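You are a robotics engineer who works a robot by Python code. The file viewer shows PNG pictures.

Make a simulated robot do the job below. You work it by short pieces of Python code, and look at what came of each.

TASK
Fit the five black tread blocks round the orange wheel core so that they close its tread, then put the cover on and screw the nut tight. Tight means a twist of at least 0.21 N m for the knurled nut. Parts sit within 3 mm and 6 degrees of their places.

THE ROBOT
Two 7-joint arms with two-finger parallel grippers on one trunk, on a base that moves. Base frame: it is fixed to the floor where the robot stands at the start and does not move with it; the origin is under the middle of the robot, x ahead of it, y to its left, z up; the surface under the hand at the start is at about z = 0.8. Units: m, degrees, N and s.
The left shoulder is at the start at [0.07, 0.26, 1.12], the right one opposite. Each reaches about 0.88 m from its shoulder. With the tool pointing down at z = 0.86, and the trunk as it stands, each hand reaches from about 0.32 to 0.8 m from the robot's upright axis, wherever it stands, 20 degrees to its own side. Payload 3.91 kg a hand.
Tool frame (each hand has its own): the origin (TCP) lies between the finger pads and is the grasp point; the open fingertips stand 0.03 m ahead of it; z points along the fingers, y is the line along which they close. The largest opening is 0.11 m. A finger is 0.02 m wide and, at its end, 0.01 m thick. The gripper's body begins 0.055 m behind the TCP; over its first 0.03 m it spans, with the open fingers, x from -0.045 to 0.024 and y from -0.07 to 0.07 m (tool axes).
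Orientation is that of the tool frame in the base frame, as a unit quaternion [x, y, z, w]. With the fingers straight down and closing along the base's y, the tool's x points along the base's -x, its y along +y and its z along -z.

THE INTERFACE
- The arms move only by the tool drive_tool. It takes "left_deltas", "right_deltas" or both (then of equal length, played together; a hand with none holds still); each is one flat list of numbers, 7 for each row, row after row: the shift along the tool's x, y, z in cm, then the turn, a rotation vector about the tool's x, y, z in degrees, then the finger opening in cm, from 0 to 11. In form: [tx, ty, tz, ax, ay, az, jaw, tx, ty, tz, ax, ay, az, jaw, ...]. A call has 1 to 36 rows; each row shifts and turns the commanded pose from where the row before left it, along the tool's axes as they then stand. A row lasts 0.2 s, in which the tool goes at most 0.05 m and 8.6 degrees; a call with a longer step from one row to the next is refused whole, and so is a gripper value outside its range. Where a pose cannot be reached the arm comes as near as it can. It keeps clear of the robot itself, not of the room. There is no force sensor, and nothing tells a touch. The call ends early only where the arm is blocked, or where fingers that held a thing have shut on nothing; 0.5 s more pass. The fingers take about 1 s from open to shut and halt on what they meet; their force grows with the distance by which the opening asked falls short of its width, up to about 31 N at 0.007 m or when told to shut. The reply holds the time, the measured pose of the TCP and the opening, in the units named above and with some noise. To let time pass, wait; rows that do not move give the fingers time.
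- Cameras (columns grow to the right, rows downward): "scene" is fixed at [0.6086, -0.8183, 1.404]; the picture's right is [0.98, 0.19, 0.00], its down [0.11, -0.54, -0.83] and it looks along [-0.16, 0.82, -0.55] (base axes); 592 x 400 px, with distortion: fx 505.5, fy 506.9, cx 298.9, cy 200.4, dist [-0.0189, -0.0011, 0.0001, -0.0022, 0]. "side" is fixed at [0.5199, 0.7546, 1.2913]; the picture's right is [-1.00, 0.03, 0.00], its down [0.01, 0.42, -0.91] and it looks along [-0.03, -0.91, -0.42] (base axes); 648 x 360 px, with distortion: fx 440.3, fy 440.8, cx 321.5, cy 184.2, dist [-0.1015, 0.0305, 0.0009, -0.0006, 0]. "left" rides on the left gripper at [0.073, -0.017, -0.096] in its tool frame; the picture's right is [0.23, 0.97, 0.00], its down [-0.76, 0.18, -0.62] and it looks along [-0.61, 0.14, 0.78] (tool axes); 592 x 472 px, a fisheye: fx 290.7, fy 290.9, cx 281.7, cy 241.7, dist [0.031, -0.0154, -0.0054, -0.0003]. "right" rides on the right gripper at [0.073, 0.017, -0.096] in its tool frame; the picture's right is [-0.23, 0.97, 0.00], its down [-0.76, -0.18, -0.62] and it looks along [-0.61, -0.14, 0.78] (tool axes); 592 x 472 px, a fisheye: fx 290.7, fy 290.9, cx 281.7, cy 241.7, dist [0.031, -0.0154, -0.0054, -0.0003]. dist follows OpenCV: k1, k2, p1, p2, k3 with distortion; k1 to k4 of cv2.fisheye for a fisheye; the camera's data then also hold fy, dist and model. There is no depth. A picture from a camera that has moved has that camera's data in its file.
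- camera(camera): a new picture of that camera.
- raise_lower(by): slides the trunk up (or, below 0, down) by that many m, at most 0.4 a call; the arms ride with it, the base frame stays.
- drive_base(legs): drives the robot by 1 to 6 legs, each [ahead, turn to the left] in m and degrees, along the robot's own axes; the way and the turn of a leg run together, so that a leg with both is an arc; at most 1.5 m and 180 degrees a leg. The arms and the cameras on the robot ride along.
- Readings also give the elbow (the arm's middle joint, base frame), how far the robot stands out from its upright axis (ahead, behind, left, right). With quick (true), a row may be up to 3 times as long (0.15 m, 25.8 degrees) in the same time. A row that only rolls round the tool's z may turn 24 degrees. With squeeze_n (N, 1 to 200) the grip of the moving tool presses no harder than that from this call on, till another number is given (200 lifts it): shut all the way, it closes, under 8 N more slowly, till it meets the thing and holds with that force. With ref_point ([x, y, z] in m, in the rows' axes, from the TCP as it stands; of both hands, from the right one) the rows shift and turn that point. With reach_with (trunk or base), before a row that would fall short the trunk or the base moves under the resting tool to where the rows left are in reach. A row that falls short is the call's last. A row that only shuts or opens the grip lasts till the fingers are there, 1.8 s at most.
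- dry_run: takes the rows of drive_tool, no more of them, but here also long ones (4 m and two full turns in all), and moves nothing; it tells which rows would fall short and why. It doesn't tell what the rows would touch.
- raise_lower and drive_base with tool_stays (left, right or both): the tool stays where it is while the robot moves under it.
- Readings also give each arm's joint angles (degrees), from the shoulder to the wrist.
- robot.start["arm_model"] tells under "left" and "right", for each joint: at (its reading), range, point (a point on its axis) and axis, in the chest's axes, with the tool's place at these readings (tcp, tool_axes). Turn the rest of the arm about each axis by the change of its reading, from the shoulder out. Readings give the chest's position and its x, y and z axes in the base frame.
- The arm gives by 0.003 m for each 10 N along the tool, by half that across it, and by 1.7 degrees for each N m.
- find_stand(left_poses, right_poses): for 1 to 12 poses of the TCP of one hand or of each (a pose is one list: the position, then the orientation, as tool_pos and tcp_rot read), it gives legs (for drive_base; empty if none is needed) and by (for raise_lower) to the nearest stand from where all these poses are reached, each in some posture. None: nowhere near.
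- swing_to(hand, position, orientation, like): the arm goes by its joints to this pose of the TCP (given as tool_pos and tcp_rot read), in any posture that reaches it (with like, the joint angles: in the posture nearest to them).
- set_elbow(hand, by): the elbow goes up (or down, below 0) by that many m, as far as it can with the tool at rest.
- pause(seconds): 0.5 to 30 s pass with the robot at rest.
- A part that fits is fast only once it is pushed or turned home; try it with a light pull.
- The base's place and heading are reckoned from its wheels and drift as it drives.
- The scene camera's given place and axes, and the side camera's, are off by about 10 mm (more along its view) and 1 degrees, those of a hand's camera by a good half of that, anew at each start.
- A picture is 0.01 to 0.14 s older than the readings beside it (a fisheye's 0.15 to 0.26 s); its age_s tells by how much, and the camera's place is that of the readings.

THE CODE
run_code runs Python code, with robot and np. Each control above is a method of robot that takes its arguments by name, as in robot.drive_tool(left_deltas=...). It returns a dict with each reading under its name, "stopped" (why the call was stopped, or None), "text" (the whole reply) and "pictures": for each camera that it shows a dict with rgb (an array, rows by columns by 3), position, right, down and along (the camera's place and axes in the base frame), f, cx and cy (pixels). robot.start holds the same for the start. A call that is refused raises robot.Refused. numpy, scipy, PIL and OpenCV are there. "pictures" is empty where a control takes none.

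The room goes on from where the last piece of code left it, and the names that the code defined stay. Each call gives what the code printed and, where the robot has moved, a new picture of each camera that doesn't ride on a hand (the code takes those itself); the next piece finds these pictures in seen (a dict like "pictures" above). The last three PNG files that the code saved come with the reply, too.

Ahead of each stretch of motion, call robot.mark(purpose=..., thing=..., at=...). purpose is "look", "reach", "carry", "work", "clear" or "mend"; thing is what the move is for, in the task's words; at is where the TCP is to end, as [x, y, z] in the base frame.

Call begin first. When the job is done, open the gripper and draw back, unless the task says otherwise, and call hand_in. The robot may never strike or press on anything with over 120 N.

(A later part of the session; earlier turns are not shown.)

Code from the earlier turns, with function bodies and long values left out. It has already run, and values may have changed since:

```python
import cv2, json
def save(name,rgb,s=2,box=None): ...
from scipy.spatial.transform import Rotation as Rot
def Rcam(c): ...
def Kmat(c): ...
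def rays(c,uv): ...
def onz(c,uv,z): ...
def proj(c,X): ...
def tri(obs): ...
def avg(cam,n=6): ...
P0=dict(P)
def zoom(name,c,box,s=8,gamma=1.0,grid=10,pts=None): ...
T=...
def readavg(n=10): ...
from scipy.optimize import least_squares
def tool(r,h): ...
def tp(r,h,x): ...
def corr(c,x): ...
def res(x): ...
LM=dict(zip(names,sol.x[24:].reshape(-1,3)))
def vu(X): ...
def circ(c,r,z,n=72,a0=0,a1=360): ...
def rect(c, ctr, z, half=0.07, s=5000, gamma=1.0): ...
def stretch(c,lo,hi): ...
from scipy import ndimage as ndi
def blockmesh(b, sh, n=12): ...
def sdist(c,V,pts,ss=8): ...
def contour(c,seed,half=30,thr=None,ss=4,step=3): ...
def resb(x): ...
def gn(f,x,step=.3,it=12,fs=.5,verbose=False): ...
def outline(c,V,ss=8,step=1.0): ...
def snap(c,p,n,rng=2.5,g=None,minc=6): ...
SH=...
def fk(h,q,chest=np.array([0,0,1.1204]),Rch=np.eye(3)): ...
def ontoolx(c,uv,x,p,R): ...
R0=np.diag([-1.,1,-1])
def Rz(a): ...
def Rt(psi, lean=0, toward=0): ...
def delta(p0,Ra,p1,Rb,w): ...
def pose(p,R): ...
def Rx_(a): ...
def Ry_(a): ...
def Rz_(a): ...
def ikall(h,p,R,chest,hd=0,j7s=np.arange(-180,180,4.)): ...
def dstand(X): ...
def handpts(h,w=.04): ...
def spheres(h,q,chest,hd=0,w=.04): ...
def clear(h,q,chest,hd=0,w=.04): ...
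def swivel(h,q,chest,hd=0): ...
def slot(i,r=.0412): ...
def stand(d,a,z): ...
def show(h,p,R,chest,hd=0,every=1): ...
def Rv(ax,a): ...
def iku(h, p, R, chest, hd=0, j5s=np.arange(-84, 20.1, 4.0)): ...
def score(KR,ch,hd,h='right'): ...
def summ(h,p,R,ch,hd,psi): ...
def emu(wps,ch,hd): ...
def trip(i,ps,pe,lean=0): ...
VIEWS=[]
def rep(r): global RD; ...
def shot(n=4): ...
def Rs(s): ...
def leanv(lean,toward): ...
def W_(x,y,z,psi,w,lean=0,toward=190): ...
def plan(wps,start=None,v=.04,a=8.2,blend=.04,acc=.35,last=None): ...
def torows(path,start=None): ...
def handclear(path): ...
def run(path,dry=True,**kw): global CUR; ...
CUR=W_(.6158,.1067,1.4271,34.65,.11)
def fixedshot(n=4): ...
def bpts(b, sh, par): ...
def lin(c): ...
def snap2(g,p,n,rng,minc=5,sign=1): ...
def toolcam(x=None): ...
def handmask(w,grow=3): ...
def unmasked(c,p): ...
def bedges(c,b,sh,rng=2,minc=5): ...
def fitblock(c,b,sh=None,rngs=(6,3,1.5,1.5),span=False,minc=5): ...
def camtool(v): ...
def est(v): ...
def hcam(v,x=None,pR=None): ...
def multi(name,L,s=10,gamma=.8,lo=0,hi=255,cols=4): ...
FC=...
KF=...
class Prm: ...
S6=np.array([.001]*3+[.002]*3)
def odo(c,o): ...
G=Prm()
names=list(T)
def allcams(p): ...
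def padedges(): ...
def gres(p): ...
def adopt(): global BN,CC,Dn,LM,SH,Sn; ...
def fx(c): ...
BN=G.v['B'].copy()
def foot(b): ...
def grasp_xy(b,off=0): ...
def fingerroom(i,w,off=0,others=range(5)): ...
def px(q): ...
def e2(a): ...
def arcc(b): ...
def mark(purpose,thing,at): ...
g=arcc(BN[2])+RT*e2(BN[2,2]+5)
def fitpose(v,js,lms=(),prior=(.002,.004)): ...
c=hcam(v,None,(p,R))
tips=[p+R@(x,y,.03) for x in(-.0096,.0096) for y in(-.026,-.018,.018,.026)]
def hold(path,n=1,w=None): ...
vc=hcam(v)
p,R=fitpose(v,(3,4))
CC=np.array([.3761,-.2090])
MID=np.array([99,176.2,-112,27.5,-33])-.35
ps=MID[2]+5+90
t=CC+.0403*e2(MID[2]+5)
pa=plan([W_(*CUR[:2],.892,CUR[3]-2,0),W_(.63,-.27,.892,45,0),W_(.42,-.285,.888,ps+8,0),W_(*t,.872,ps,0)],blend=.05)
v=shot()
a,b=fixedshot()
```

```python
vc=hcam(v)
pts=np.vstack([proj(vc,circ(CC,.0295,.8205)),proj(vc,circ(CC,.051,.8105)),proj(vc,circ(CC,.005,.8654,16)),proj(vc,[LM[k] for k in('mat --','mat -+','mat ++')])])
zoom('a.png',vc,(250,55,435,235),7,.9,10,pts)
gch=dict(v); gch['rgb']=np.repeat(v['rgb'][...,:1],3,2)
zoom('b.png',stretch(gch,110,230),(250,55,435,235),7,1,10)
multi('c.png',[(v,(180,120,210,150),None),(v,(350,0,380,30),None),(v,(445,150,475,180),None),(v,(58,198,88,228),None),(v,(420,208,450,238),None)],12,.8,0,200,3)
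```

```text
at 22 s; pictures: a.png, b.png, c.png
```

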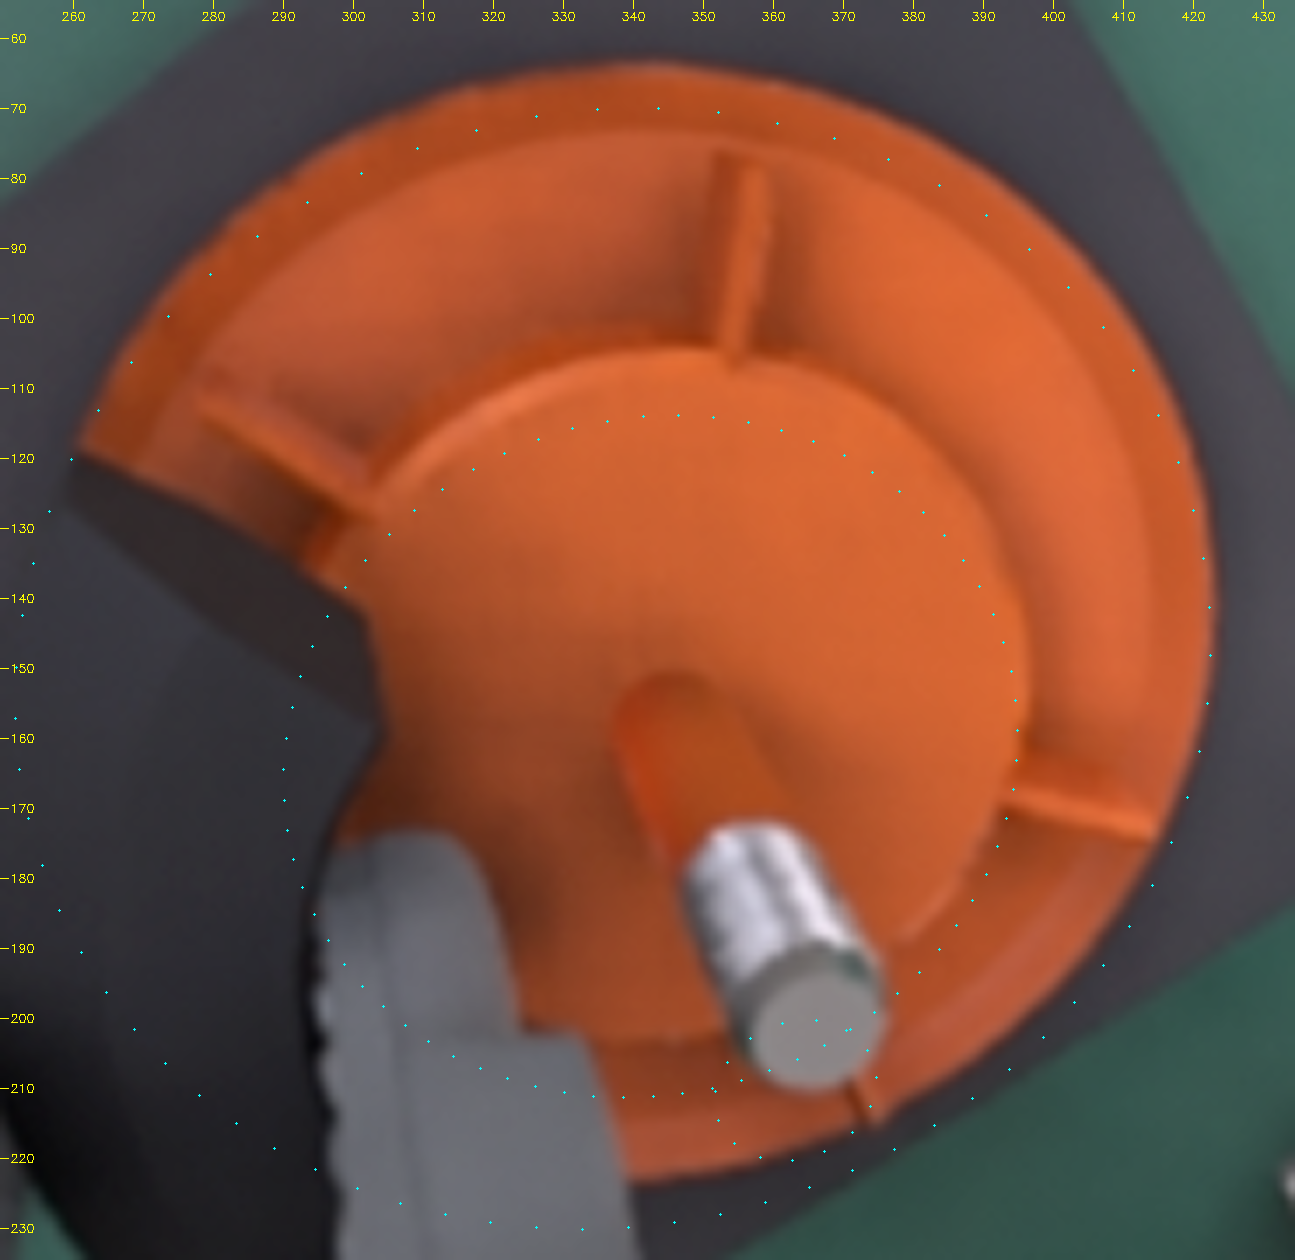

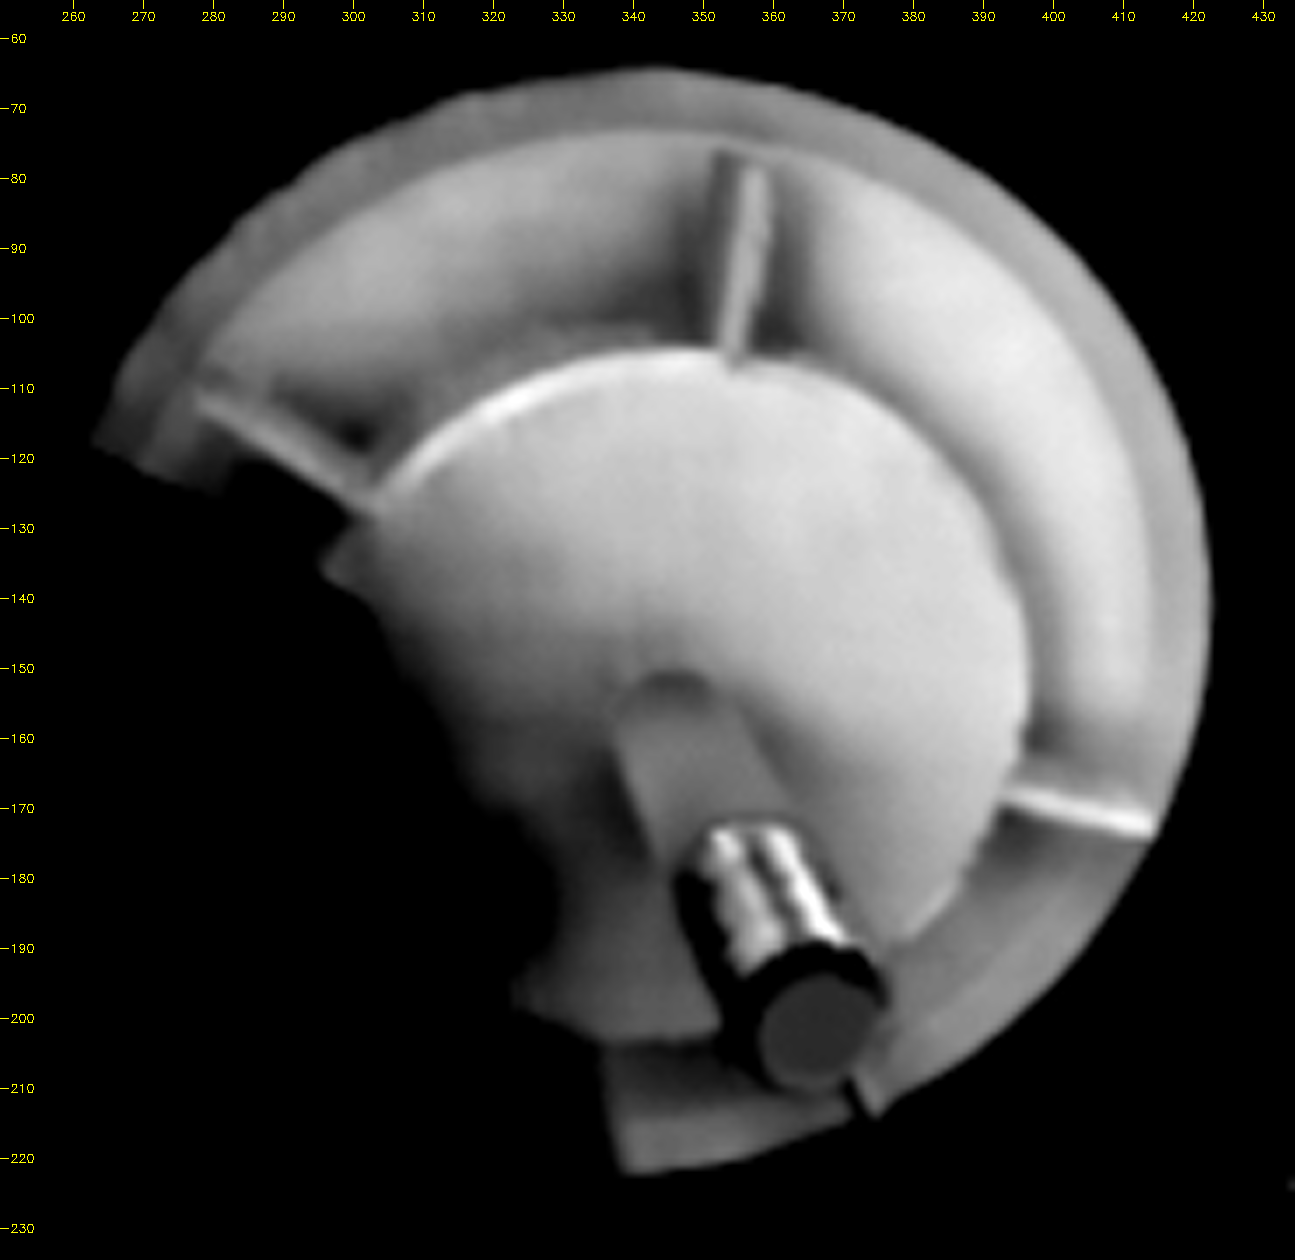

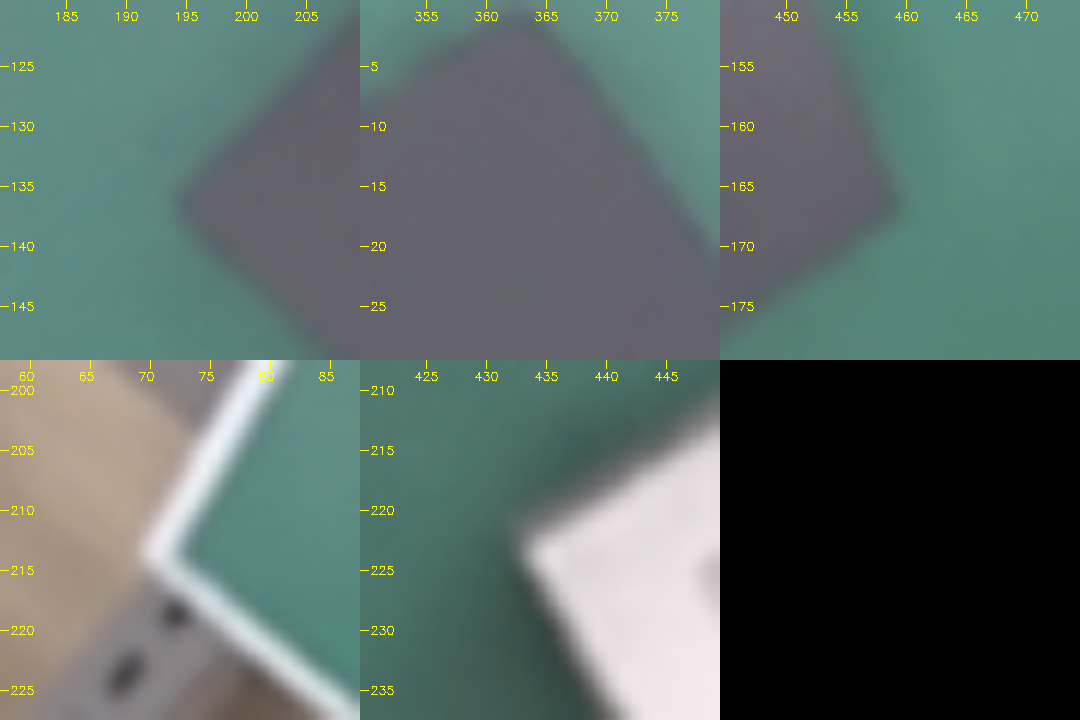

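```python
def red(c):
    if 'gr' not in c: c['gr']=ndi.spline_filter(c['rgb'][...,0].astype(np.float32),3)
    return c['gr']
def cpts(c,r,z,a): a=np.radians(a); return np.c_[c[0]+r*np.cos(a),c[1]+r*np.sin(a),z+0*a]
def cedges(c,ctr,r,z,a,rng=2,sign=-1,minc=3,g=None,mask=True):
    a=np.array(a,float); p=proj(c,cpts(ctr,r,z,a)); t=proj(c,cpts(ctr,r,z,a+.1))-p; t/=np.linalg.norm(t,axis=1)[:,None]; n=np.c_[-t[:,1],t[:,0]]
    n*=np.sign(((proj(c,cpts(ctr,r+.001,z,a))-p)*n).sum(1))[:,None]
    q,ok=snap2(red(c) if g is None else g,p,n,rng,minc,sign)
    if mask: ok&=unmasked(c,q)
    return a[ok],q[ok],n[ok]
HV=[P0['right']]+VIEWS; ESTS=[est(v) for v in HV]; print(len(HV))
for i,dd in {5:{'table +-':(36.3,126.5),'sbase':(434,173)},7:{'mat --':(193.6,136.4),'mat -+':(363.2,0),'mat ++':(460,167.5),'stud top':(366.5,201.6),'stand foot':(432.7,222.8)}}.items():
    for k,uv in dd.items(): T[k].append((HV[i],uv))
nz=np.zeros((8,6)); nz[:5]=G.v['noise']; nz[5,:3]=[.0015,-.0006,.0004]; nz[5,5]=-.008; nz[7,:3]=[.003,-.003,0]
pr=np.tile([.0015]*3+[.003]*3,(8,1)); pr[5,5]=.01
G.add('noise',nz,S6,(0,pr)); G.add('B',np.vstack([G.v['B'],BN[4]]),[.001,.001,1,1])
G.add('core',[*CC],.001); G.add('circ',[[.051,.8105],[.0295,.8205],[.046,.807]],.001); G.add('ribs',[3.7,50.5,146.5,205.3,290],1); G.add('ribz',[.8195],.001,(.8195,.002))
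G.add('pad',G.v['pad'],.001,(np.array([.0097,0]),np.array([.001,.0005])))
FC+=[(.0241,1,1,(295.5,176.3))]
KF+=[('scene',5,(.0096,.0185,.03),(434.3,284),.7),('scene',5,(.0096,-.0185,.03),(457.5,292.7),.7),('scene',6,(.0096,-.0125,.03),(449.8,301.7),.7),('scene',7,(-.0096,-.0125,.03),(209.5,283.7),1)]
RIBO=[(7,2,(357.5,80)),(7,2,(354.5,102)),(7,3,(279,112)),(7,3,(299,126)),(7,1,(395,167.9)),(7,1,(413,172.5)),(7,0,(374.8,213.3)),('scene',4,(225.2,285)),('scene',4,(225.3,288)),(0,4,(299,53.8)),(0,4,(305,50)),(0,0,(332,61)),(0,0,(334.3,68)),(0,1,(348,49.7)),(0,1,(354,53.8))]
def gres2(p):
    o=gres(p); C,TP=allcams(p)
    for k,j,a,q,n in CO: o.append(((proj(C[k],cpts(p['core'],*p['circ'][j],a))-q)*n).sum(1)/.5)
    o.append((p['lm'][0,:2]-p['core'])/.0001)
    for k,j,uv in RIBO:
        X=onz(C[k],uv,p['ribz'][0])[0,:2]-p['core']; o.append([X@e2(p['ribs'][j]+90)/(.0002 if k==7 else .0006)])
    return o
rg=lambda a,b,s=5:list(range(a,b,s))
for it,rng in enumerate((4,2,1.5)):
    C,TP=allcams(G.v); EO=[]; CO=[]
    for k,js in(('scene',range(5)),('side',range(5)),(0,(2,4)),(1,(2,3,4)),(2,range(5)),(3,range(5)),(4,range(4)),(5,(2,3,5)),(6,(5,))):
        for j in js:
            e=bedges(C[k],G.v['B'][j],G.v['SH'],2)
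            if len(e[0]): EO.append((k,j,*e))
    for k,j,an in[(7,0,rg(15,205)+rg(-18,-4)),(7,1,rg(60,140)+rg(155,198)+rg(20,42)+rg(-25,-10)),(7,2,rg(65,140)+rg(155,198)),(0,0,rg(0,360,10)),(0,1,rg(-60,0,10)+rg(60,140,10)+rg(215,285,10)),('scene',0,rg(65,130,10)+rg(170,200,10)+rg(0,30,10)),('scene',1,rg(0,360,10))]:
        CO.append((k,j,*cedges(C[k],G.v['core'],*G.v['circ'][j],an,rng if k==7 else 1.5)))
    so=G.solve(gres2,max_nfev=2000); print(so.cost,len(so.fun))
for k in['scene','right','odo','noise','pad','B','SH','bias','core','circ','ribs','ribz']: print(k,G.v[k],'+-',G.sd[k] if G.v[k].ndim==1 else G.sd[k][-1])
print({n:x.round(4).tolist() for n,x in zip(names[:10],G.v['lm'])})
C,TP=allcams(G.v); print('tcp',TP[7][0],'cmd',CUR, 'grip tcp',TP[6][0])
pts=np.vstack([proj(C[7],circ(G.v['core'],*rz)) for rz in G.v['circ']]+[proj(C[7],[[*(G.v['core']+r*e2(a)),G.v['ribz'][0]] for r in np.linspace(.03,.044,6) for a in G.v['ribs']]),proj(C[7],G.v['lm'][:5])])
zoom('a.png',vc,(250,55,435,235),7,.9,10,pts)
```

```text
8
220.98766731061477 2190
226.73635450890356 2209
220.5995433444759 2204
scene [ 0.0022 -0.0001  0.01   -0.0099  0.0158 -0.0141] +- [0.0021 0.0013 0.0016 0.0013 0.0021 0.0018]
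right [ 0.0039  0.0012  0.0023 -0.0007  0.0022  0.0033] +- [0.0003 0.0002 0.0003 0.0017 0.0016 0.001 ]
odo [-0.0034 -0.0003 -0.0068] +- [0.001  0.0017 0.0022]
noise [[ 0.0001  0.0003  0.0006  0.0001 -0.0014 -0.0021]
 [ 0.0004 -0.0001  0.0008  0.0005 -0.002  -0.0005]
 [ 0.0009  0.0009 -0.0005  0.0006 -0.     -0.0012]
 [-0.0008  0.0007 -0.0001  0.0003 -0.0006 -0.0004]
 [-0.0013  0.0004 -0.0018 -0.001   0.0002  0.0003]
 [ 0.0003 -0.0001 -0.0003 -0.0019  0.0008 -0.0103]
 [-0.0007 -0.0002 -0.001  -0.0009  0.0005 -0.0005]
 [ 0.0019 -0.0017  0.0005  0.0008  0.0015  0.0017]] +- [0.0009 0.0009 0.0008 0.0023 0.0026 0.0025]
pad [0.0096 0.0008] +- [0.0001 0.0001]
B [[  0.7239  -0.0027 128.9073  95.755 ]
 [  0.7317  -0.0918  53.5935  58.1189]
 [  0.7377  -0.1914 -22.6632  82.9332]
 [  0.7902  -0.1612   8.4188  45.5256]
 [  0.77    -0.2531 117.3962  70.1156]
 [  0.7543  -0.227  118.1028  70.3636]] +- [0.0007 0.0007 0.1899 0.4167]
SH [0.029  0.0524 0.0438 0.0234 0.0049 0.8027] +- [0.0002 0.0002 0.0004 0.0002 0.0001 0.0007]
bias [-0.1654 -0.1082 -0.2917] +- [0.0426 0.0385 0.0339]
core [ 0.3742 -0.2077] +- [0.0008 0.0009]
circ [[0.0501 0.8107]
 [0.0297 0.8193]
 [0.0448 0.8093]] +- [0.0001 0.0009]
ribs [  2.3441  50.2227 145.8104 205.1768 289.7892] +- [0.3068 0.4801 0.4457 0.4175 0.5156]
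ribz [0.8195] +- [0.0011]
{'stud top': [0.3742, -0.2077, 0.8666], 'mat --': [0.3234, -0.2791, 0.8007], 'mat +-': [0.4461, -0.2584, 0.8013], 'mat ++': [0.4251, -0.1366, 0.8024], 'mat -+': [0.3032, -0.1569, 0.802], 'cover hole': [0.5531, -0.2796, 0.8183], 'table --': [0.3086, -0.4094, 0.7968], 'table +-': [0.86, -0.3164, 0.7973], 'stand foot': [0.46, -0.1675, 0.8039], 'nut': [0.7192, 0.1946, 0.8148]}
tcp [ 0.3659 -0.2479  0.8722] cmd [  0.3641  -0.2475   0.872  -17.35    -0.      -0.       0.    ] grip tcp [ 0.7381 -0.1872  0.8454]
at 22 s; pictures: a.png
```

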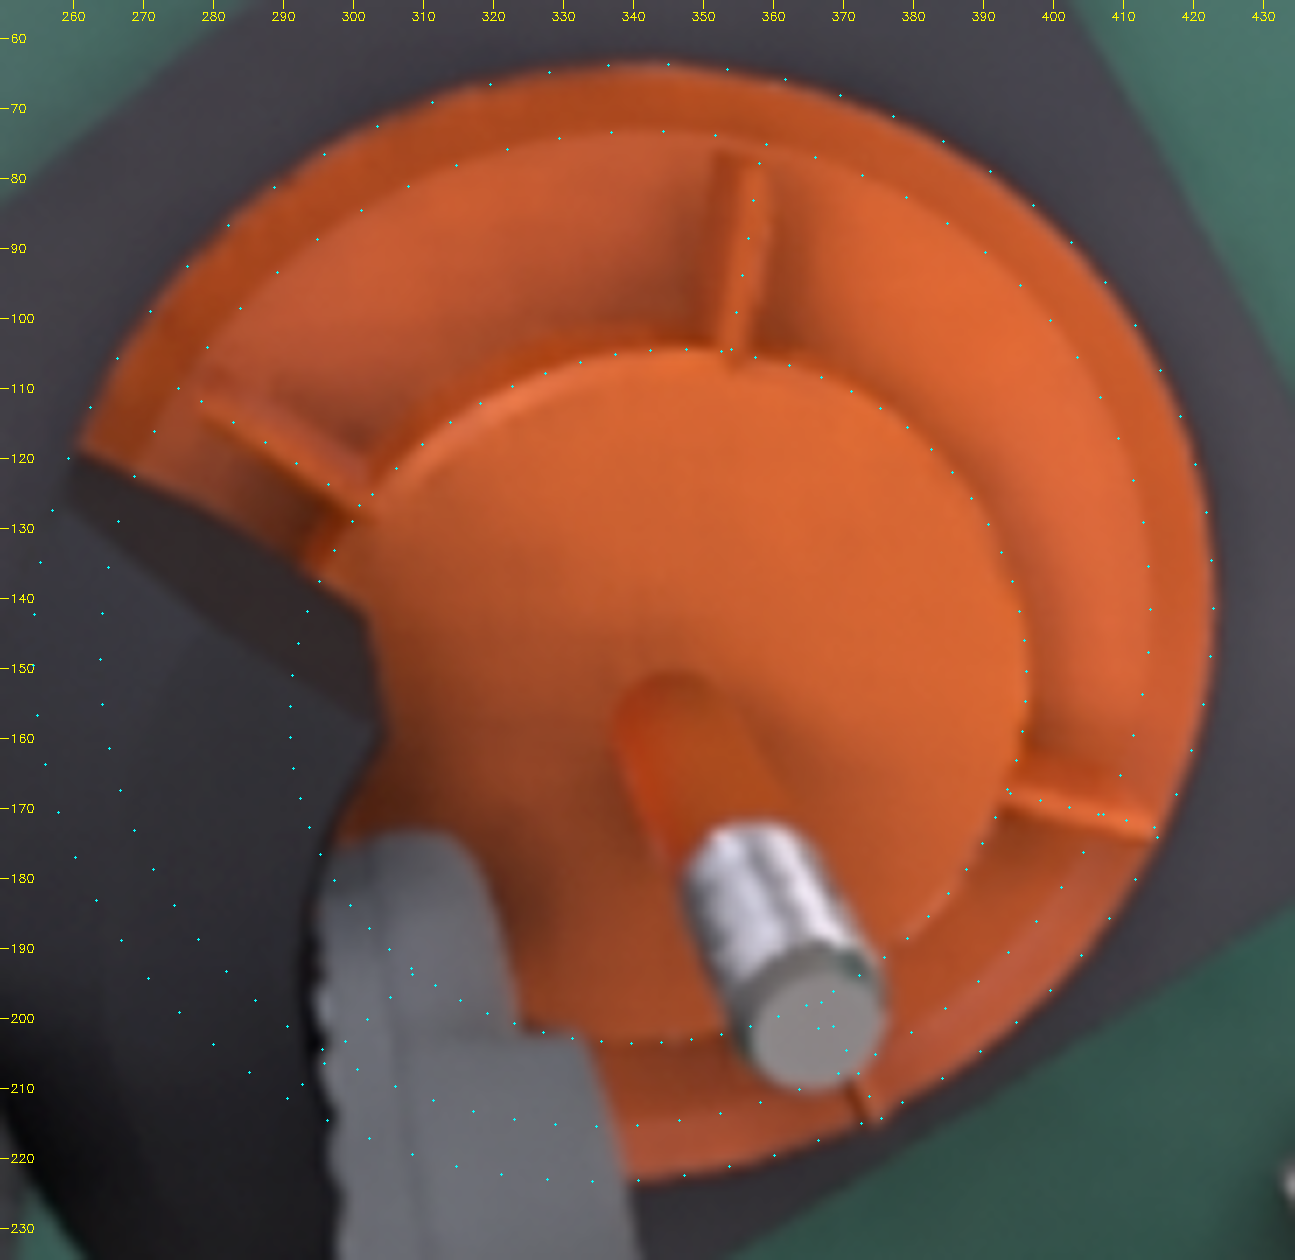

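```python
SPAN=np.array([96,60,84,48,72,72.])
def bpts(b,sh,par):
    ri,ro,rc,H,hc,z0,gi,go=sh; rm=(ri+ro)/2; ph=np.radians(b[2])
    r=np.interp(par[:,1],range(7),[ri,rc,ro,ro,rc,ri,ri]); z=np.interp(par[:,1],range(7),[0,0,hc,H-hc,H,H,0])
    gap=gi+(go-gi)*(r-ri)/(ro-ri); a=ph+(np.radians(b[3])-2*gap/r)*par[:,0]
    return np.c_[b[0]-rm*np.cos(ph)+r*np.cos(a),b[1]-rm*np.sin(ph)+r*np.sin(a),z0+z]
def blockmesh(b,sh,n=12): return bpts(b,sh,np.array([(t,k) for t in np.linspace(-.5,.5,n+1) for k in range(6)])).reshape(n+1,6,3)
Bq=G.v['B'].copy(); Bq[:,3]=SPAN
G.add('B',Bq,[.001,.001,1,1],(Bq,np.array([1,1,100,.01]))); G.add('SH',[.030,.0525,.0435,.0232,.005,.8027,.0012,.0012],.001)
OFF=np.array([0,48,144,204,288.])
def gres3(p):
    o=gres2(p); d=p['ribs']-OFF; o.append((d-d.mean())/.25); return o
for it in range(2):
    C,TP=allcams(G.v); EO=[]
    for k,js in(('scene',range(5)),('side',range(5)),(0,(2,4)),(1,(2,3,4)),(2,range(5)),(3,range(5)),(4,range(4)),(5,(2,3,5)),(6,(5,))):
        for j in js:
            e=bedges(C[k],G.v['B'][j],G.v['SH'],2)
            if len(e[0]): EO.append((k,j,*e))
    so=G.solve(gres3,max_nfev=2000); print(so.cost,len(so.fun))
for k in['right','noise','pad','B','SH','bias','core','circ','ribs','ribz']: print(k,G.v[k],'+-',G.sd[k] if G.v[k].ndim==1 else G.sd[k][-1])
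adopt(); BN=G.v['B'][[0,1,2,3,5]].copy(); CC=G.v['core'].copy(); TH0=(G.v['ribs']-OFF).mean(); CIRC=G.v['circ'].copy()
C,TP=allcams(G.v)
def fitblock(c,b,sh=None,rngs=(6,3,1.5,1.5),minc=5,dz=False):
    sh=np.array(SH if sh is None else sh); b=np.array(b,float); bias=G.v['bias'][{'scene':0,'side':1}.get(c['name'],2)]
    f=lambda x:(b+np.r_[x[:3]*[.001,.001,1],0],sh+np.eye(8)[5]*x[3]*.001*dz)
    for rng in rngs:
        par,q,n=bedges(c,b,sh,rng,minc)
        s=least_squares(lambda x:np.r_[((proj(c,bpts(*f(x),par))-q)*n).sum(1)+bias,x*.01],np.zeros(4),loss='cauchy',f_scale=rng/4); b,sh=f(s.x)
    return b,len(par),round(float(np.median(np.abs(s.fun))),2),round(float(sh[5]),4)
def psiof(R): return np.degrees(np.arctan2(R[1,1],R[0,1]))-90
def inhand(v,b0,dz=False,zb=.0427,**kw):
    # block pose in a level hand frame (psi=0) with the TCP at the origin
    c=hcam(v,None,(np.zeros(3),R0)); sh=SH.copy(); sh[5]=-zb; return fitblock(c,b0,sh,dz=dz,**kw)
zb=TP[6][0][2]-SH[5]; print('zb',zb,TH0)
for vv in (HV[6],HV[7]):
    for dz in(False,True):
        o=inhand(vv,[-.0035,0,-95,84],dz,zb,rngs=(4,2,1.5)); print(o,arcc(o[0]))
hb=inhand(HV[6],[-.0035,0,-95,84],False,zb)[0]; sh=SH.copy(); sh[5]=-zb; c=hcam(HV[6],None,(np.zeros(3),R0)); pts=proj(c,blockmesh(hb,sh).reshape(-1,3))
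multi('a.png',[(HV[6],(230,110,320,260),pts),(HV[7],(230,110,320,260),pts)],8,.6,0,200)
```

```text
198.77673890686393 2233
202.79981250321495 2232
right [ 0.0039  0.0012  0.0023 -0.0011  0.0023  0.0034] +- [0.0002 0.0002 0.0003 0.0016 0.0016 0.001 ]
noise [[ 0.0001  0.0003  0.0006  0.0002 -0.0011 -0.0021]
 [ 0.0003 -0.      0.0009  0.0005 -0.0017 -0.0004]
 [ 0.0009  0.0007 -0.0005  0.0006  0.0001 -0.0014]
 [-0.0009  0.0008  0.     -0.0002 -0.0007 -0.0006]
 [-0.0012  0.0005 -0.0019 -0.0007  0.0003  0.0003]
 [ 0.0003 -0.0001 -0.0002 -0.0012  0.0004 -0.0099]
 [-0.0007 -0.0002 -0.0009  0.0001  0.0007 -0.0004]
 [ 0.0019 -0.0017  0.0007  0.001   0.0022  0.0019]] +- [0.0008 0.0009 0.0007 0.0023 0.0026 0.0024]
pad [0.0096 0.0008] +- [0.0001 0.0001]
B [[  0.7242  -0.0029 129.0831  96.0004]
 [  0.7317  -0.0918  53.3735  60.0001]
 [  0.7376  -0.1913 -22.6857  84.0001]
 [  0.7901  -0.1612   8.3592  48.0001]
 [  0.77    -0.2531 117.3815  71.9995]
 [  0.7544  -0.2271 117.9745  71.9999]] +- [0.0007 0.0007 0.186  0.01  ]
SH [0.0305 0.054  0.0446 0.0233 0.0049 0.8029 0.0015 0.0015] +- [0.0002 0.0002 0.0004 0.0002 0.0001 0.0007 0.0001 0.0001]
bias [-0.1558 -0.0965 -0.2875] +- [0.0424 0.0383 0.0337]
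core [ 0.3742 -0.2076] +- [0.0008 0.0009]
circ [[0.0501 0.8107]
 [0.0296 0.8193]
 [0.0448 0.8092]] +- [0.0001 0.0009]
ribs [  2.09    49.9259 145.783  205.7106 289.8563] +- [0.2571 0.2733 0.2772 0.2728 0.296 ]
ribz [0.819] +- [0.0009]
zb 0.04262344774720228 1.873178543607017
(array([ -0.004 ,  -0.0009, -95.6262,  84.    ]), 27, 0.09, -0.0426) [0.0001 0.0411]
(array([ -0.0041,  -0.0009, -95.6314,  84.    ]), 27, 0.08, -0.0425) [0.0001 0.0411]
(array([ -0.0039,  -0.0009, -95.762 ,  84.    ]), 19, 0.09, -0.0426) [0.0003 0.0411]
(array([ -0.0041,  -0.0009, -95.6741,  84.    ]), 19, 0.1, -0.0424) [0.0001 0.0411]
at 22 s; pictures: a.png
```

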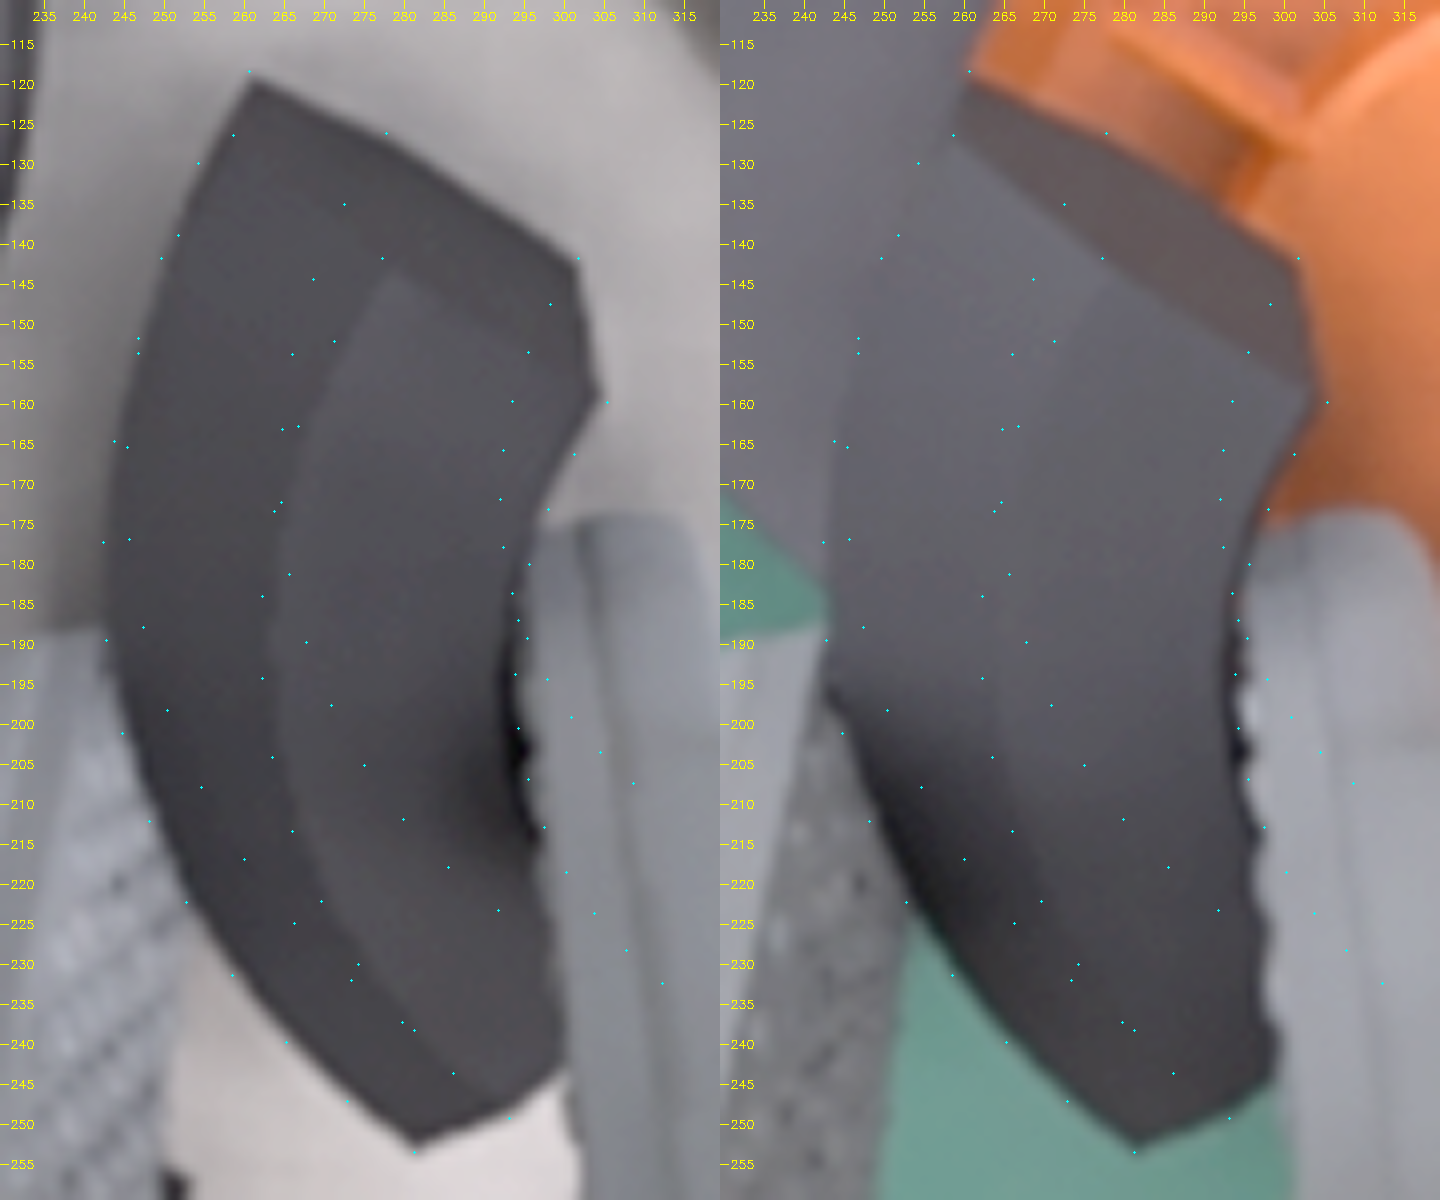

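```python
MIDOFF=np.array([96,174,246,24,324.]); PLACED=[]
def rz2(a): return Rz(a)[:2,:2]
def seat(i,hb,near):
    ps=TH0+MIDOFF[i]-hb[2]; ps=near+(ps-near+180)%360-180; return CC-rz2(ps)@arcc(hb),ps
def slotb(i): return np.array([*(CC+(SH[0]+SH[1])/2*e2(TH0+MIDOFF[i])),TH0+MIDOFF[i],SPAN[i]])
ZF=.808
def shz(z): s=SH.copy(); s[5]=z; return s
def sil(c,V,m):
    q=(proj(c,V.reshape(-1,3)).reshape(V.shape[0],V.shape[1],2)*16).round().astype(np.int32)
    for i in range(len(q)-1): cv2.fillConvexPoly(m,cv2.convexHull(q[i:i+2].reshape(-1,2)),1,8,4)
def corepose(v,hb=None,zb=.0426,stud=None,x0=None,draw=None,rngs=(7,4,2,1.5)):
    p0,R=est(v); x=np.zeros(6) if x0 is None else np.r_[x0,0,0,0]; f=lambda x:(p0+x[:3]*.001,Rot.from_rotvec(x[3:]*.002).as_matrix()@R); red(v)
    for rng in rngs:
        c=hcam(v,None,f(x)); m=np.zeros((472,592),np.uint8)
        if hb is not None: sil(hcam(v,None,(np.zeros(3),R0)),blockmesh(hb,shz(-zb)),m)
        sil(c,np.stack([circ(CC,.0055,z,12) for z in(.82,.867)]),m)
        for j in PLACED: sil(c,blockmesh(slotb(j),shz(ZF)),m)
        for a in TH0+OFF: sil(c,np.array([[[*(CC+r*e2(a)+s*.001*e2(a+90)),z] for z in(ZF,.819) for s in(-1,1)] for r in(.029,.045)]),m)
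        m=cv2.dilate(m,np.ones((7,7),np.uint8)); E=[]
        for j in range(3 if rng<3 else 2):
            a,q,n=cedges(c,CC,*CIRC[j],np.arange(0,360,3),rng); qi=q.round().astype(int).clip(0,[591,471]); k=m[qi[:,1],qi[:,0]]==0; E.append((j,a[k],q[k],n[k]))
        def rr(x):
            c=hcam(v,None,f(x)); o=[((proj(c,cpts(CC,*CIRC[j],a))-q)*n).sum(1)/(.5 if j<2 else 1)/max(1,rng/2) for j,a,q,n in E if len(a)]
            if stud is not None: o+=[(proj(c,LM['stud top'])[0]-stud)/.5]*3
            o=np.concatenate(o); o=np.sign(o)*np.sqrt(np.log1p(o*o))
            return np.r_[o,x[:3]/[4,4,1],x[3:]*.002/.0015]
        s=least_squares(rr,x); x=s.x
    p,R=f(x); print('shift mm',x[:3],'deg',np.degrees(x[3:]*.002),'n',[len(e[1]) for e in E],'res %.2f'%(np.median(np.abs(s.fun))*.5),'tcp',p,'psi %.2f'%psiof(R),'minus cmd',(p-v['rd']['cmd'][:3])*1000)
    if draw:
        c=hcam(v,None,(p,R)); u=proj(c,[*CC,.82])[0].astype(int); box=(max(0,u[0]-105),max(0,u[1]-105),u[0]+105,u[1]+95)
        pts=np.vstack([proj(c,circ(CC,*rz)) for rz in CIRC]+[proj(c,[[*(CC+r*e2(a)),.819] for r in np.linspace(.03,.044,6) for a in TH0+OFF]),proj(c,[LM[k] for k in names[:5]]),proj(c,circ(CC,.004,LM['stud top'][2],16))]+[proj(c,blockmesh(slotb(j),shz(ZF))[:,3:].reshape(-1,3)) for j in PLACED])
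        zoom(draw,v,box,6,.7,10,pts)
    return p,R
def todo(pR,xy,z,ps,w):
    # command that brings the true TCP to this pose, given the measured true pose pR
    p,R=pR; return W_(*(CUR[:3]+np.r_[xy,z]-p),CUR[3]+(ps-psiof(R)+180)%360-180,w)
pR=corepose(v,hb,zb,(366.5,201.6),[1.9,-1.7,.7]); xy,ps=seat(2,hb,CUR[3]); print(xy,ps)
o=e2(TH0+MIDOFF[2])
pa=plan([todo(pR,xy+.002*o,.866,ps,0),todo(pR,xy+.002*o,.858,ps,0)],v=.012,blend=.003)
r=run(hold(pa,1)); v=shot(); pR=corepose(v,hb,zb,None,[1.9,-1.7,.7],'a.png'); print('from seat',rz2(-ps)@(pR[0][:2]-xy)*1000,psiof(pR[1])-ps)
```

```text
shift mm [ 1.8415 -1.5836  0.5303] deg [ 0.0292  0.0638 -0.0007] n [70, 49, 44] res 0.10 tcp [ 0.3658 -0.2478  0.8722] psi -17.41 minus cmd [ 1.7344 -0.3242  0.2046]
[ 0.3624 -0.247 ] -16.48437894837454
rows 4 hand clear [0.1194 0.4366]
t 22.4 stopped None p [ 0.3604 -0.2473  0.8589] psi 343.2 z [ 0.0014 -0.0043 -1.    ] w 0.0241 
  q [  17.3   73.2 -122.5  118.5   19.2  -43.6  137. ] sw -22 clear 0.110 0.301 chest [0.092  0.0874 1.4181] base [0.0921, 0.0883, 34.6]
  err mm [0.4647 1.1793 1.1046] deg [-0.2433 -0.0807 -0.371 ]
shift mm [0.607  0.3413 1.9247] deg [ 0.0337  0.0319 -0.0001] n [63, 48, 44] res 0.18 tcp [ 0.3604 -0.2477  0.8601] psi -16.58 minus cmd [0.4826 0.7599 2.272 ]
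from seat [-1.7046 -1.306 ] -0.09539086433233024
at 22 s; pictures: scene, side, a.png
```

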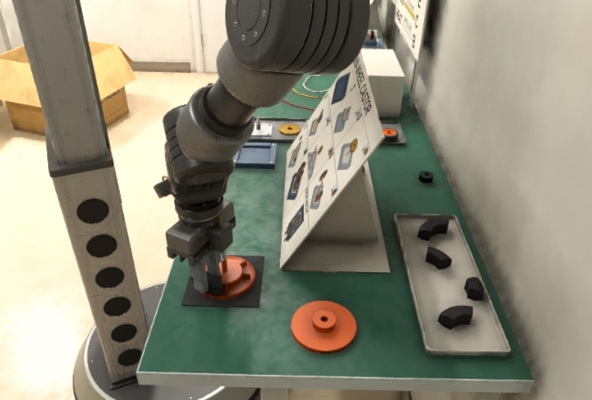

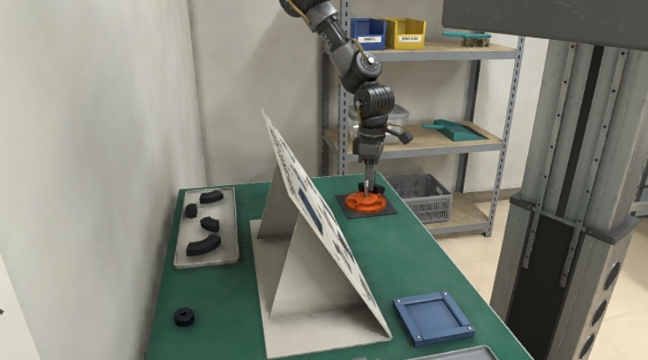

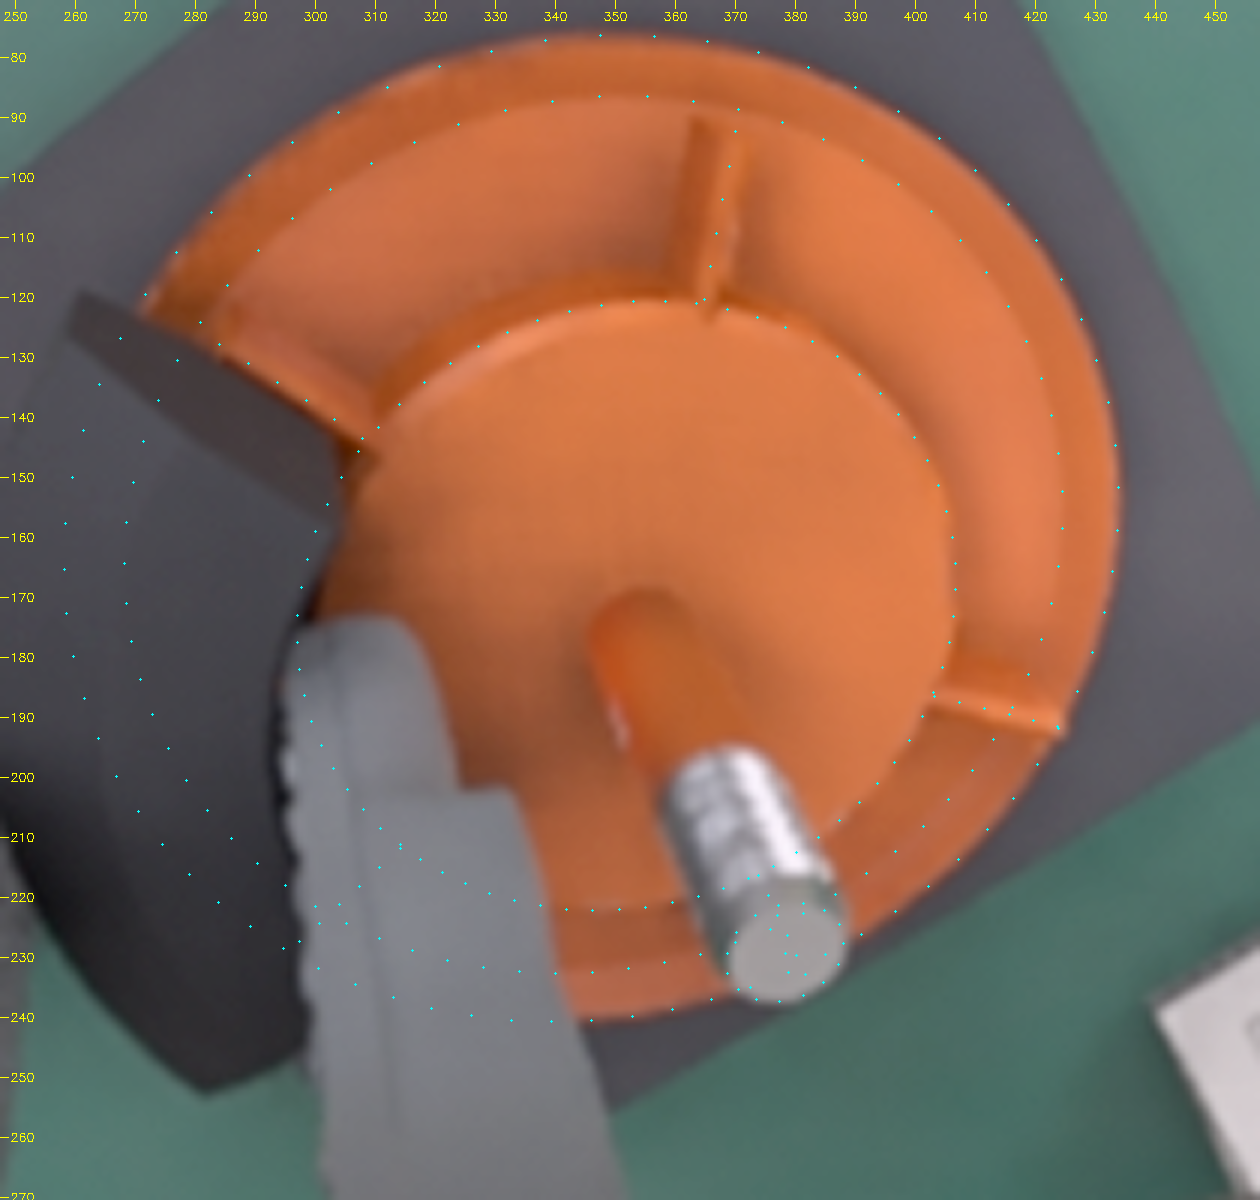

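```python
def wait(t=.5):
    r=rep(robot.pause(seconds=t)); RD['cmd']=CUR.copy(); p,R=tool(r,'right'); print('  err mm',(p-CUR[:3])*1000,'deg',np.degrees(Rot.from_matrix(R@Rs(CUR).T).as_rotvec())); return r
wait(); v=shot(); print((camtool(v)[0]-CUR[:3])*1000)
pR=corepose(v,hb,zb,None,None,'a.png'); print('from seat',rz2(-ps)@(pR[0][:2]-xy)*1000,psiof(pR[1])-ps)
o_=inhand(v,hb,True,zb,rngs=(3,2,1.5)); print(o_,arcc(o_[0]))
a,b=fixedshot(); zoom('b.png',a,(175,235,275,315),10,.7,10,np.vstack([proj(fx(a),circ(CC,*rz)) for rz in CIRC[:2]]))
```

```text
t 22.9 stopped None p [ 0.3604 -0.2473  0.8589] psi 343.2 z [ 0.0014 -0.0043 -1.    ] w 0.0241 
  q [  17.3   73.2 -122.5  118.5   19.1  -43.6  137.1] sw -22 clear 0.111 0.301 chest [0.0919 0.0875 1.4181] base [0.0921, 0.0883, 34.6]
  err mm [0.4647 1.1793 1.1046] deg [-0.2433 -0.0807 -0.371 ]
[-0.9441  0.5457  0.2166]
shift mm [ 0.1907  0.1225 -0.9708] deg [ 0.0128  0.0526 -0.0001] n [62, 51, 45] res 0.18 tcp [ 0.36   -0.2479  0.8572] psi -16.57 minus cmd [ 0.0708  0.5537 -0.6405]
from seat [-2.041  -1.6206] -0.08988400854374845
(array([ -0.0033,  -0.0006, -96.7222,  84.    ]), 16, 0.09, -0.0433) [0.0017 0.0413]
at 23 s; pictures: scene, side, a.png, b.png
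```

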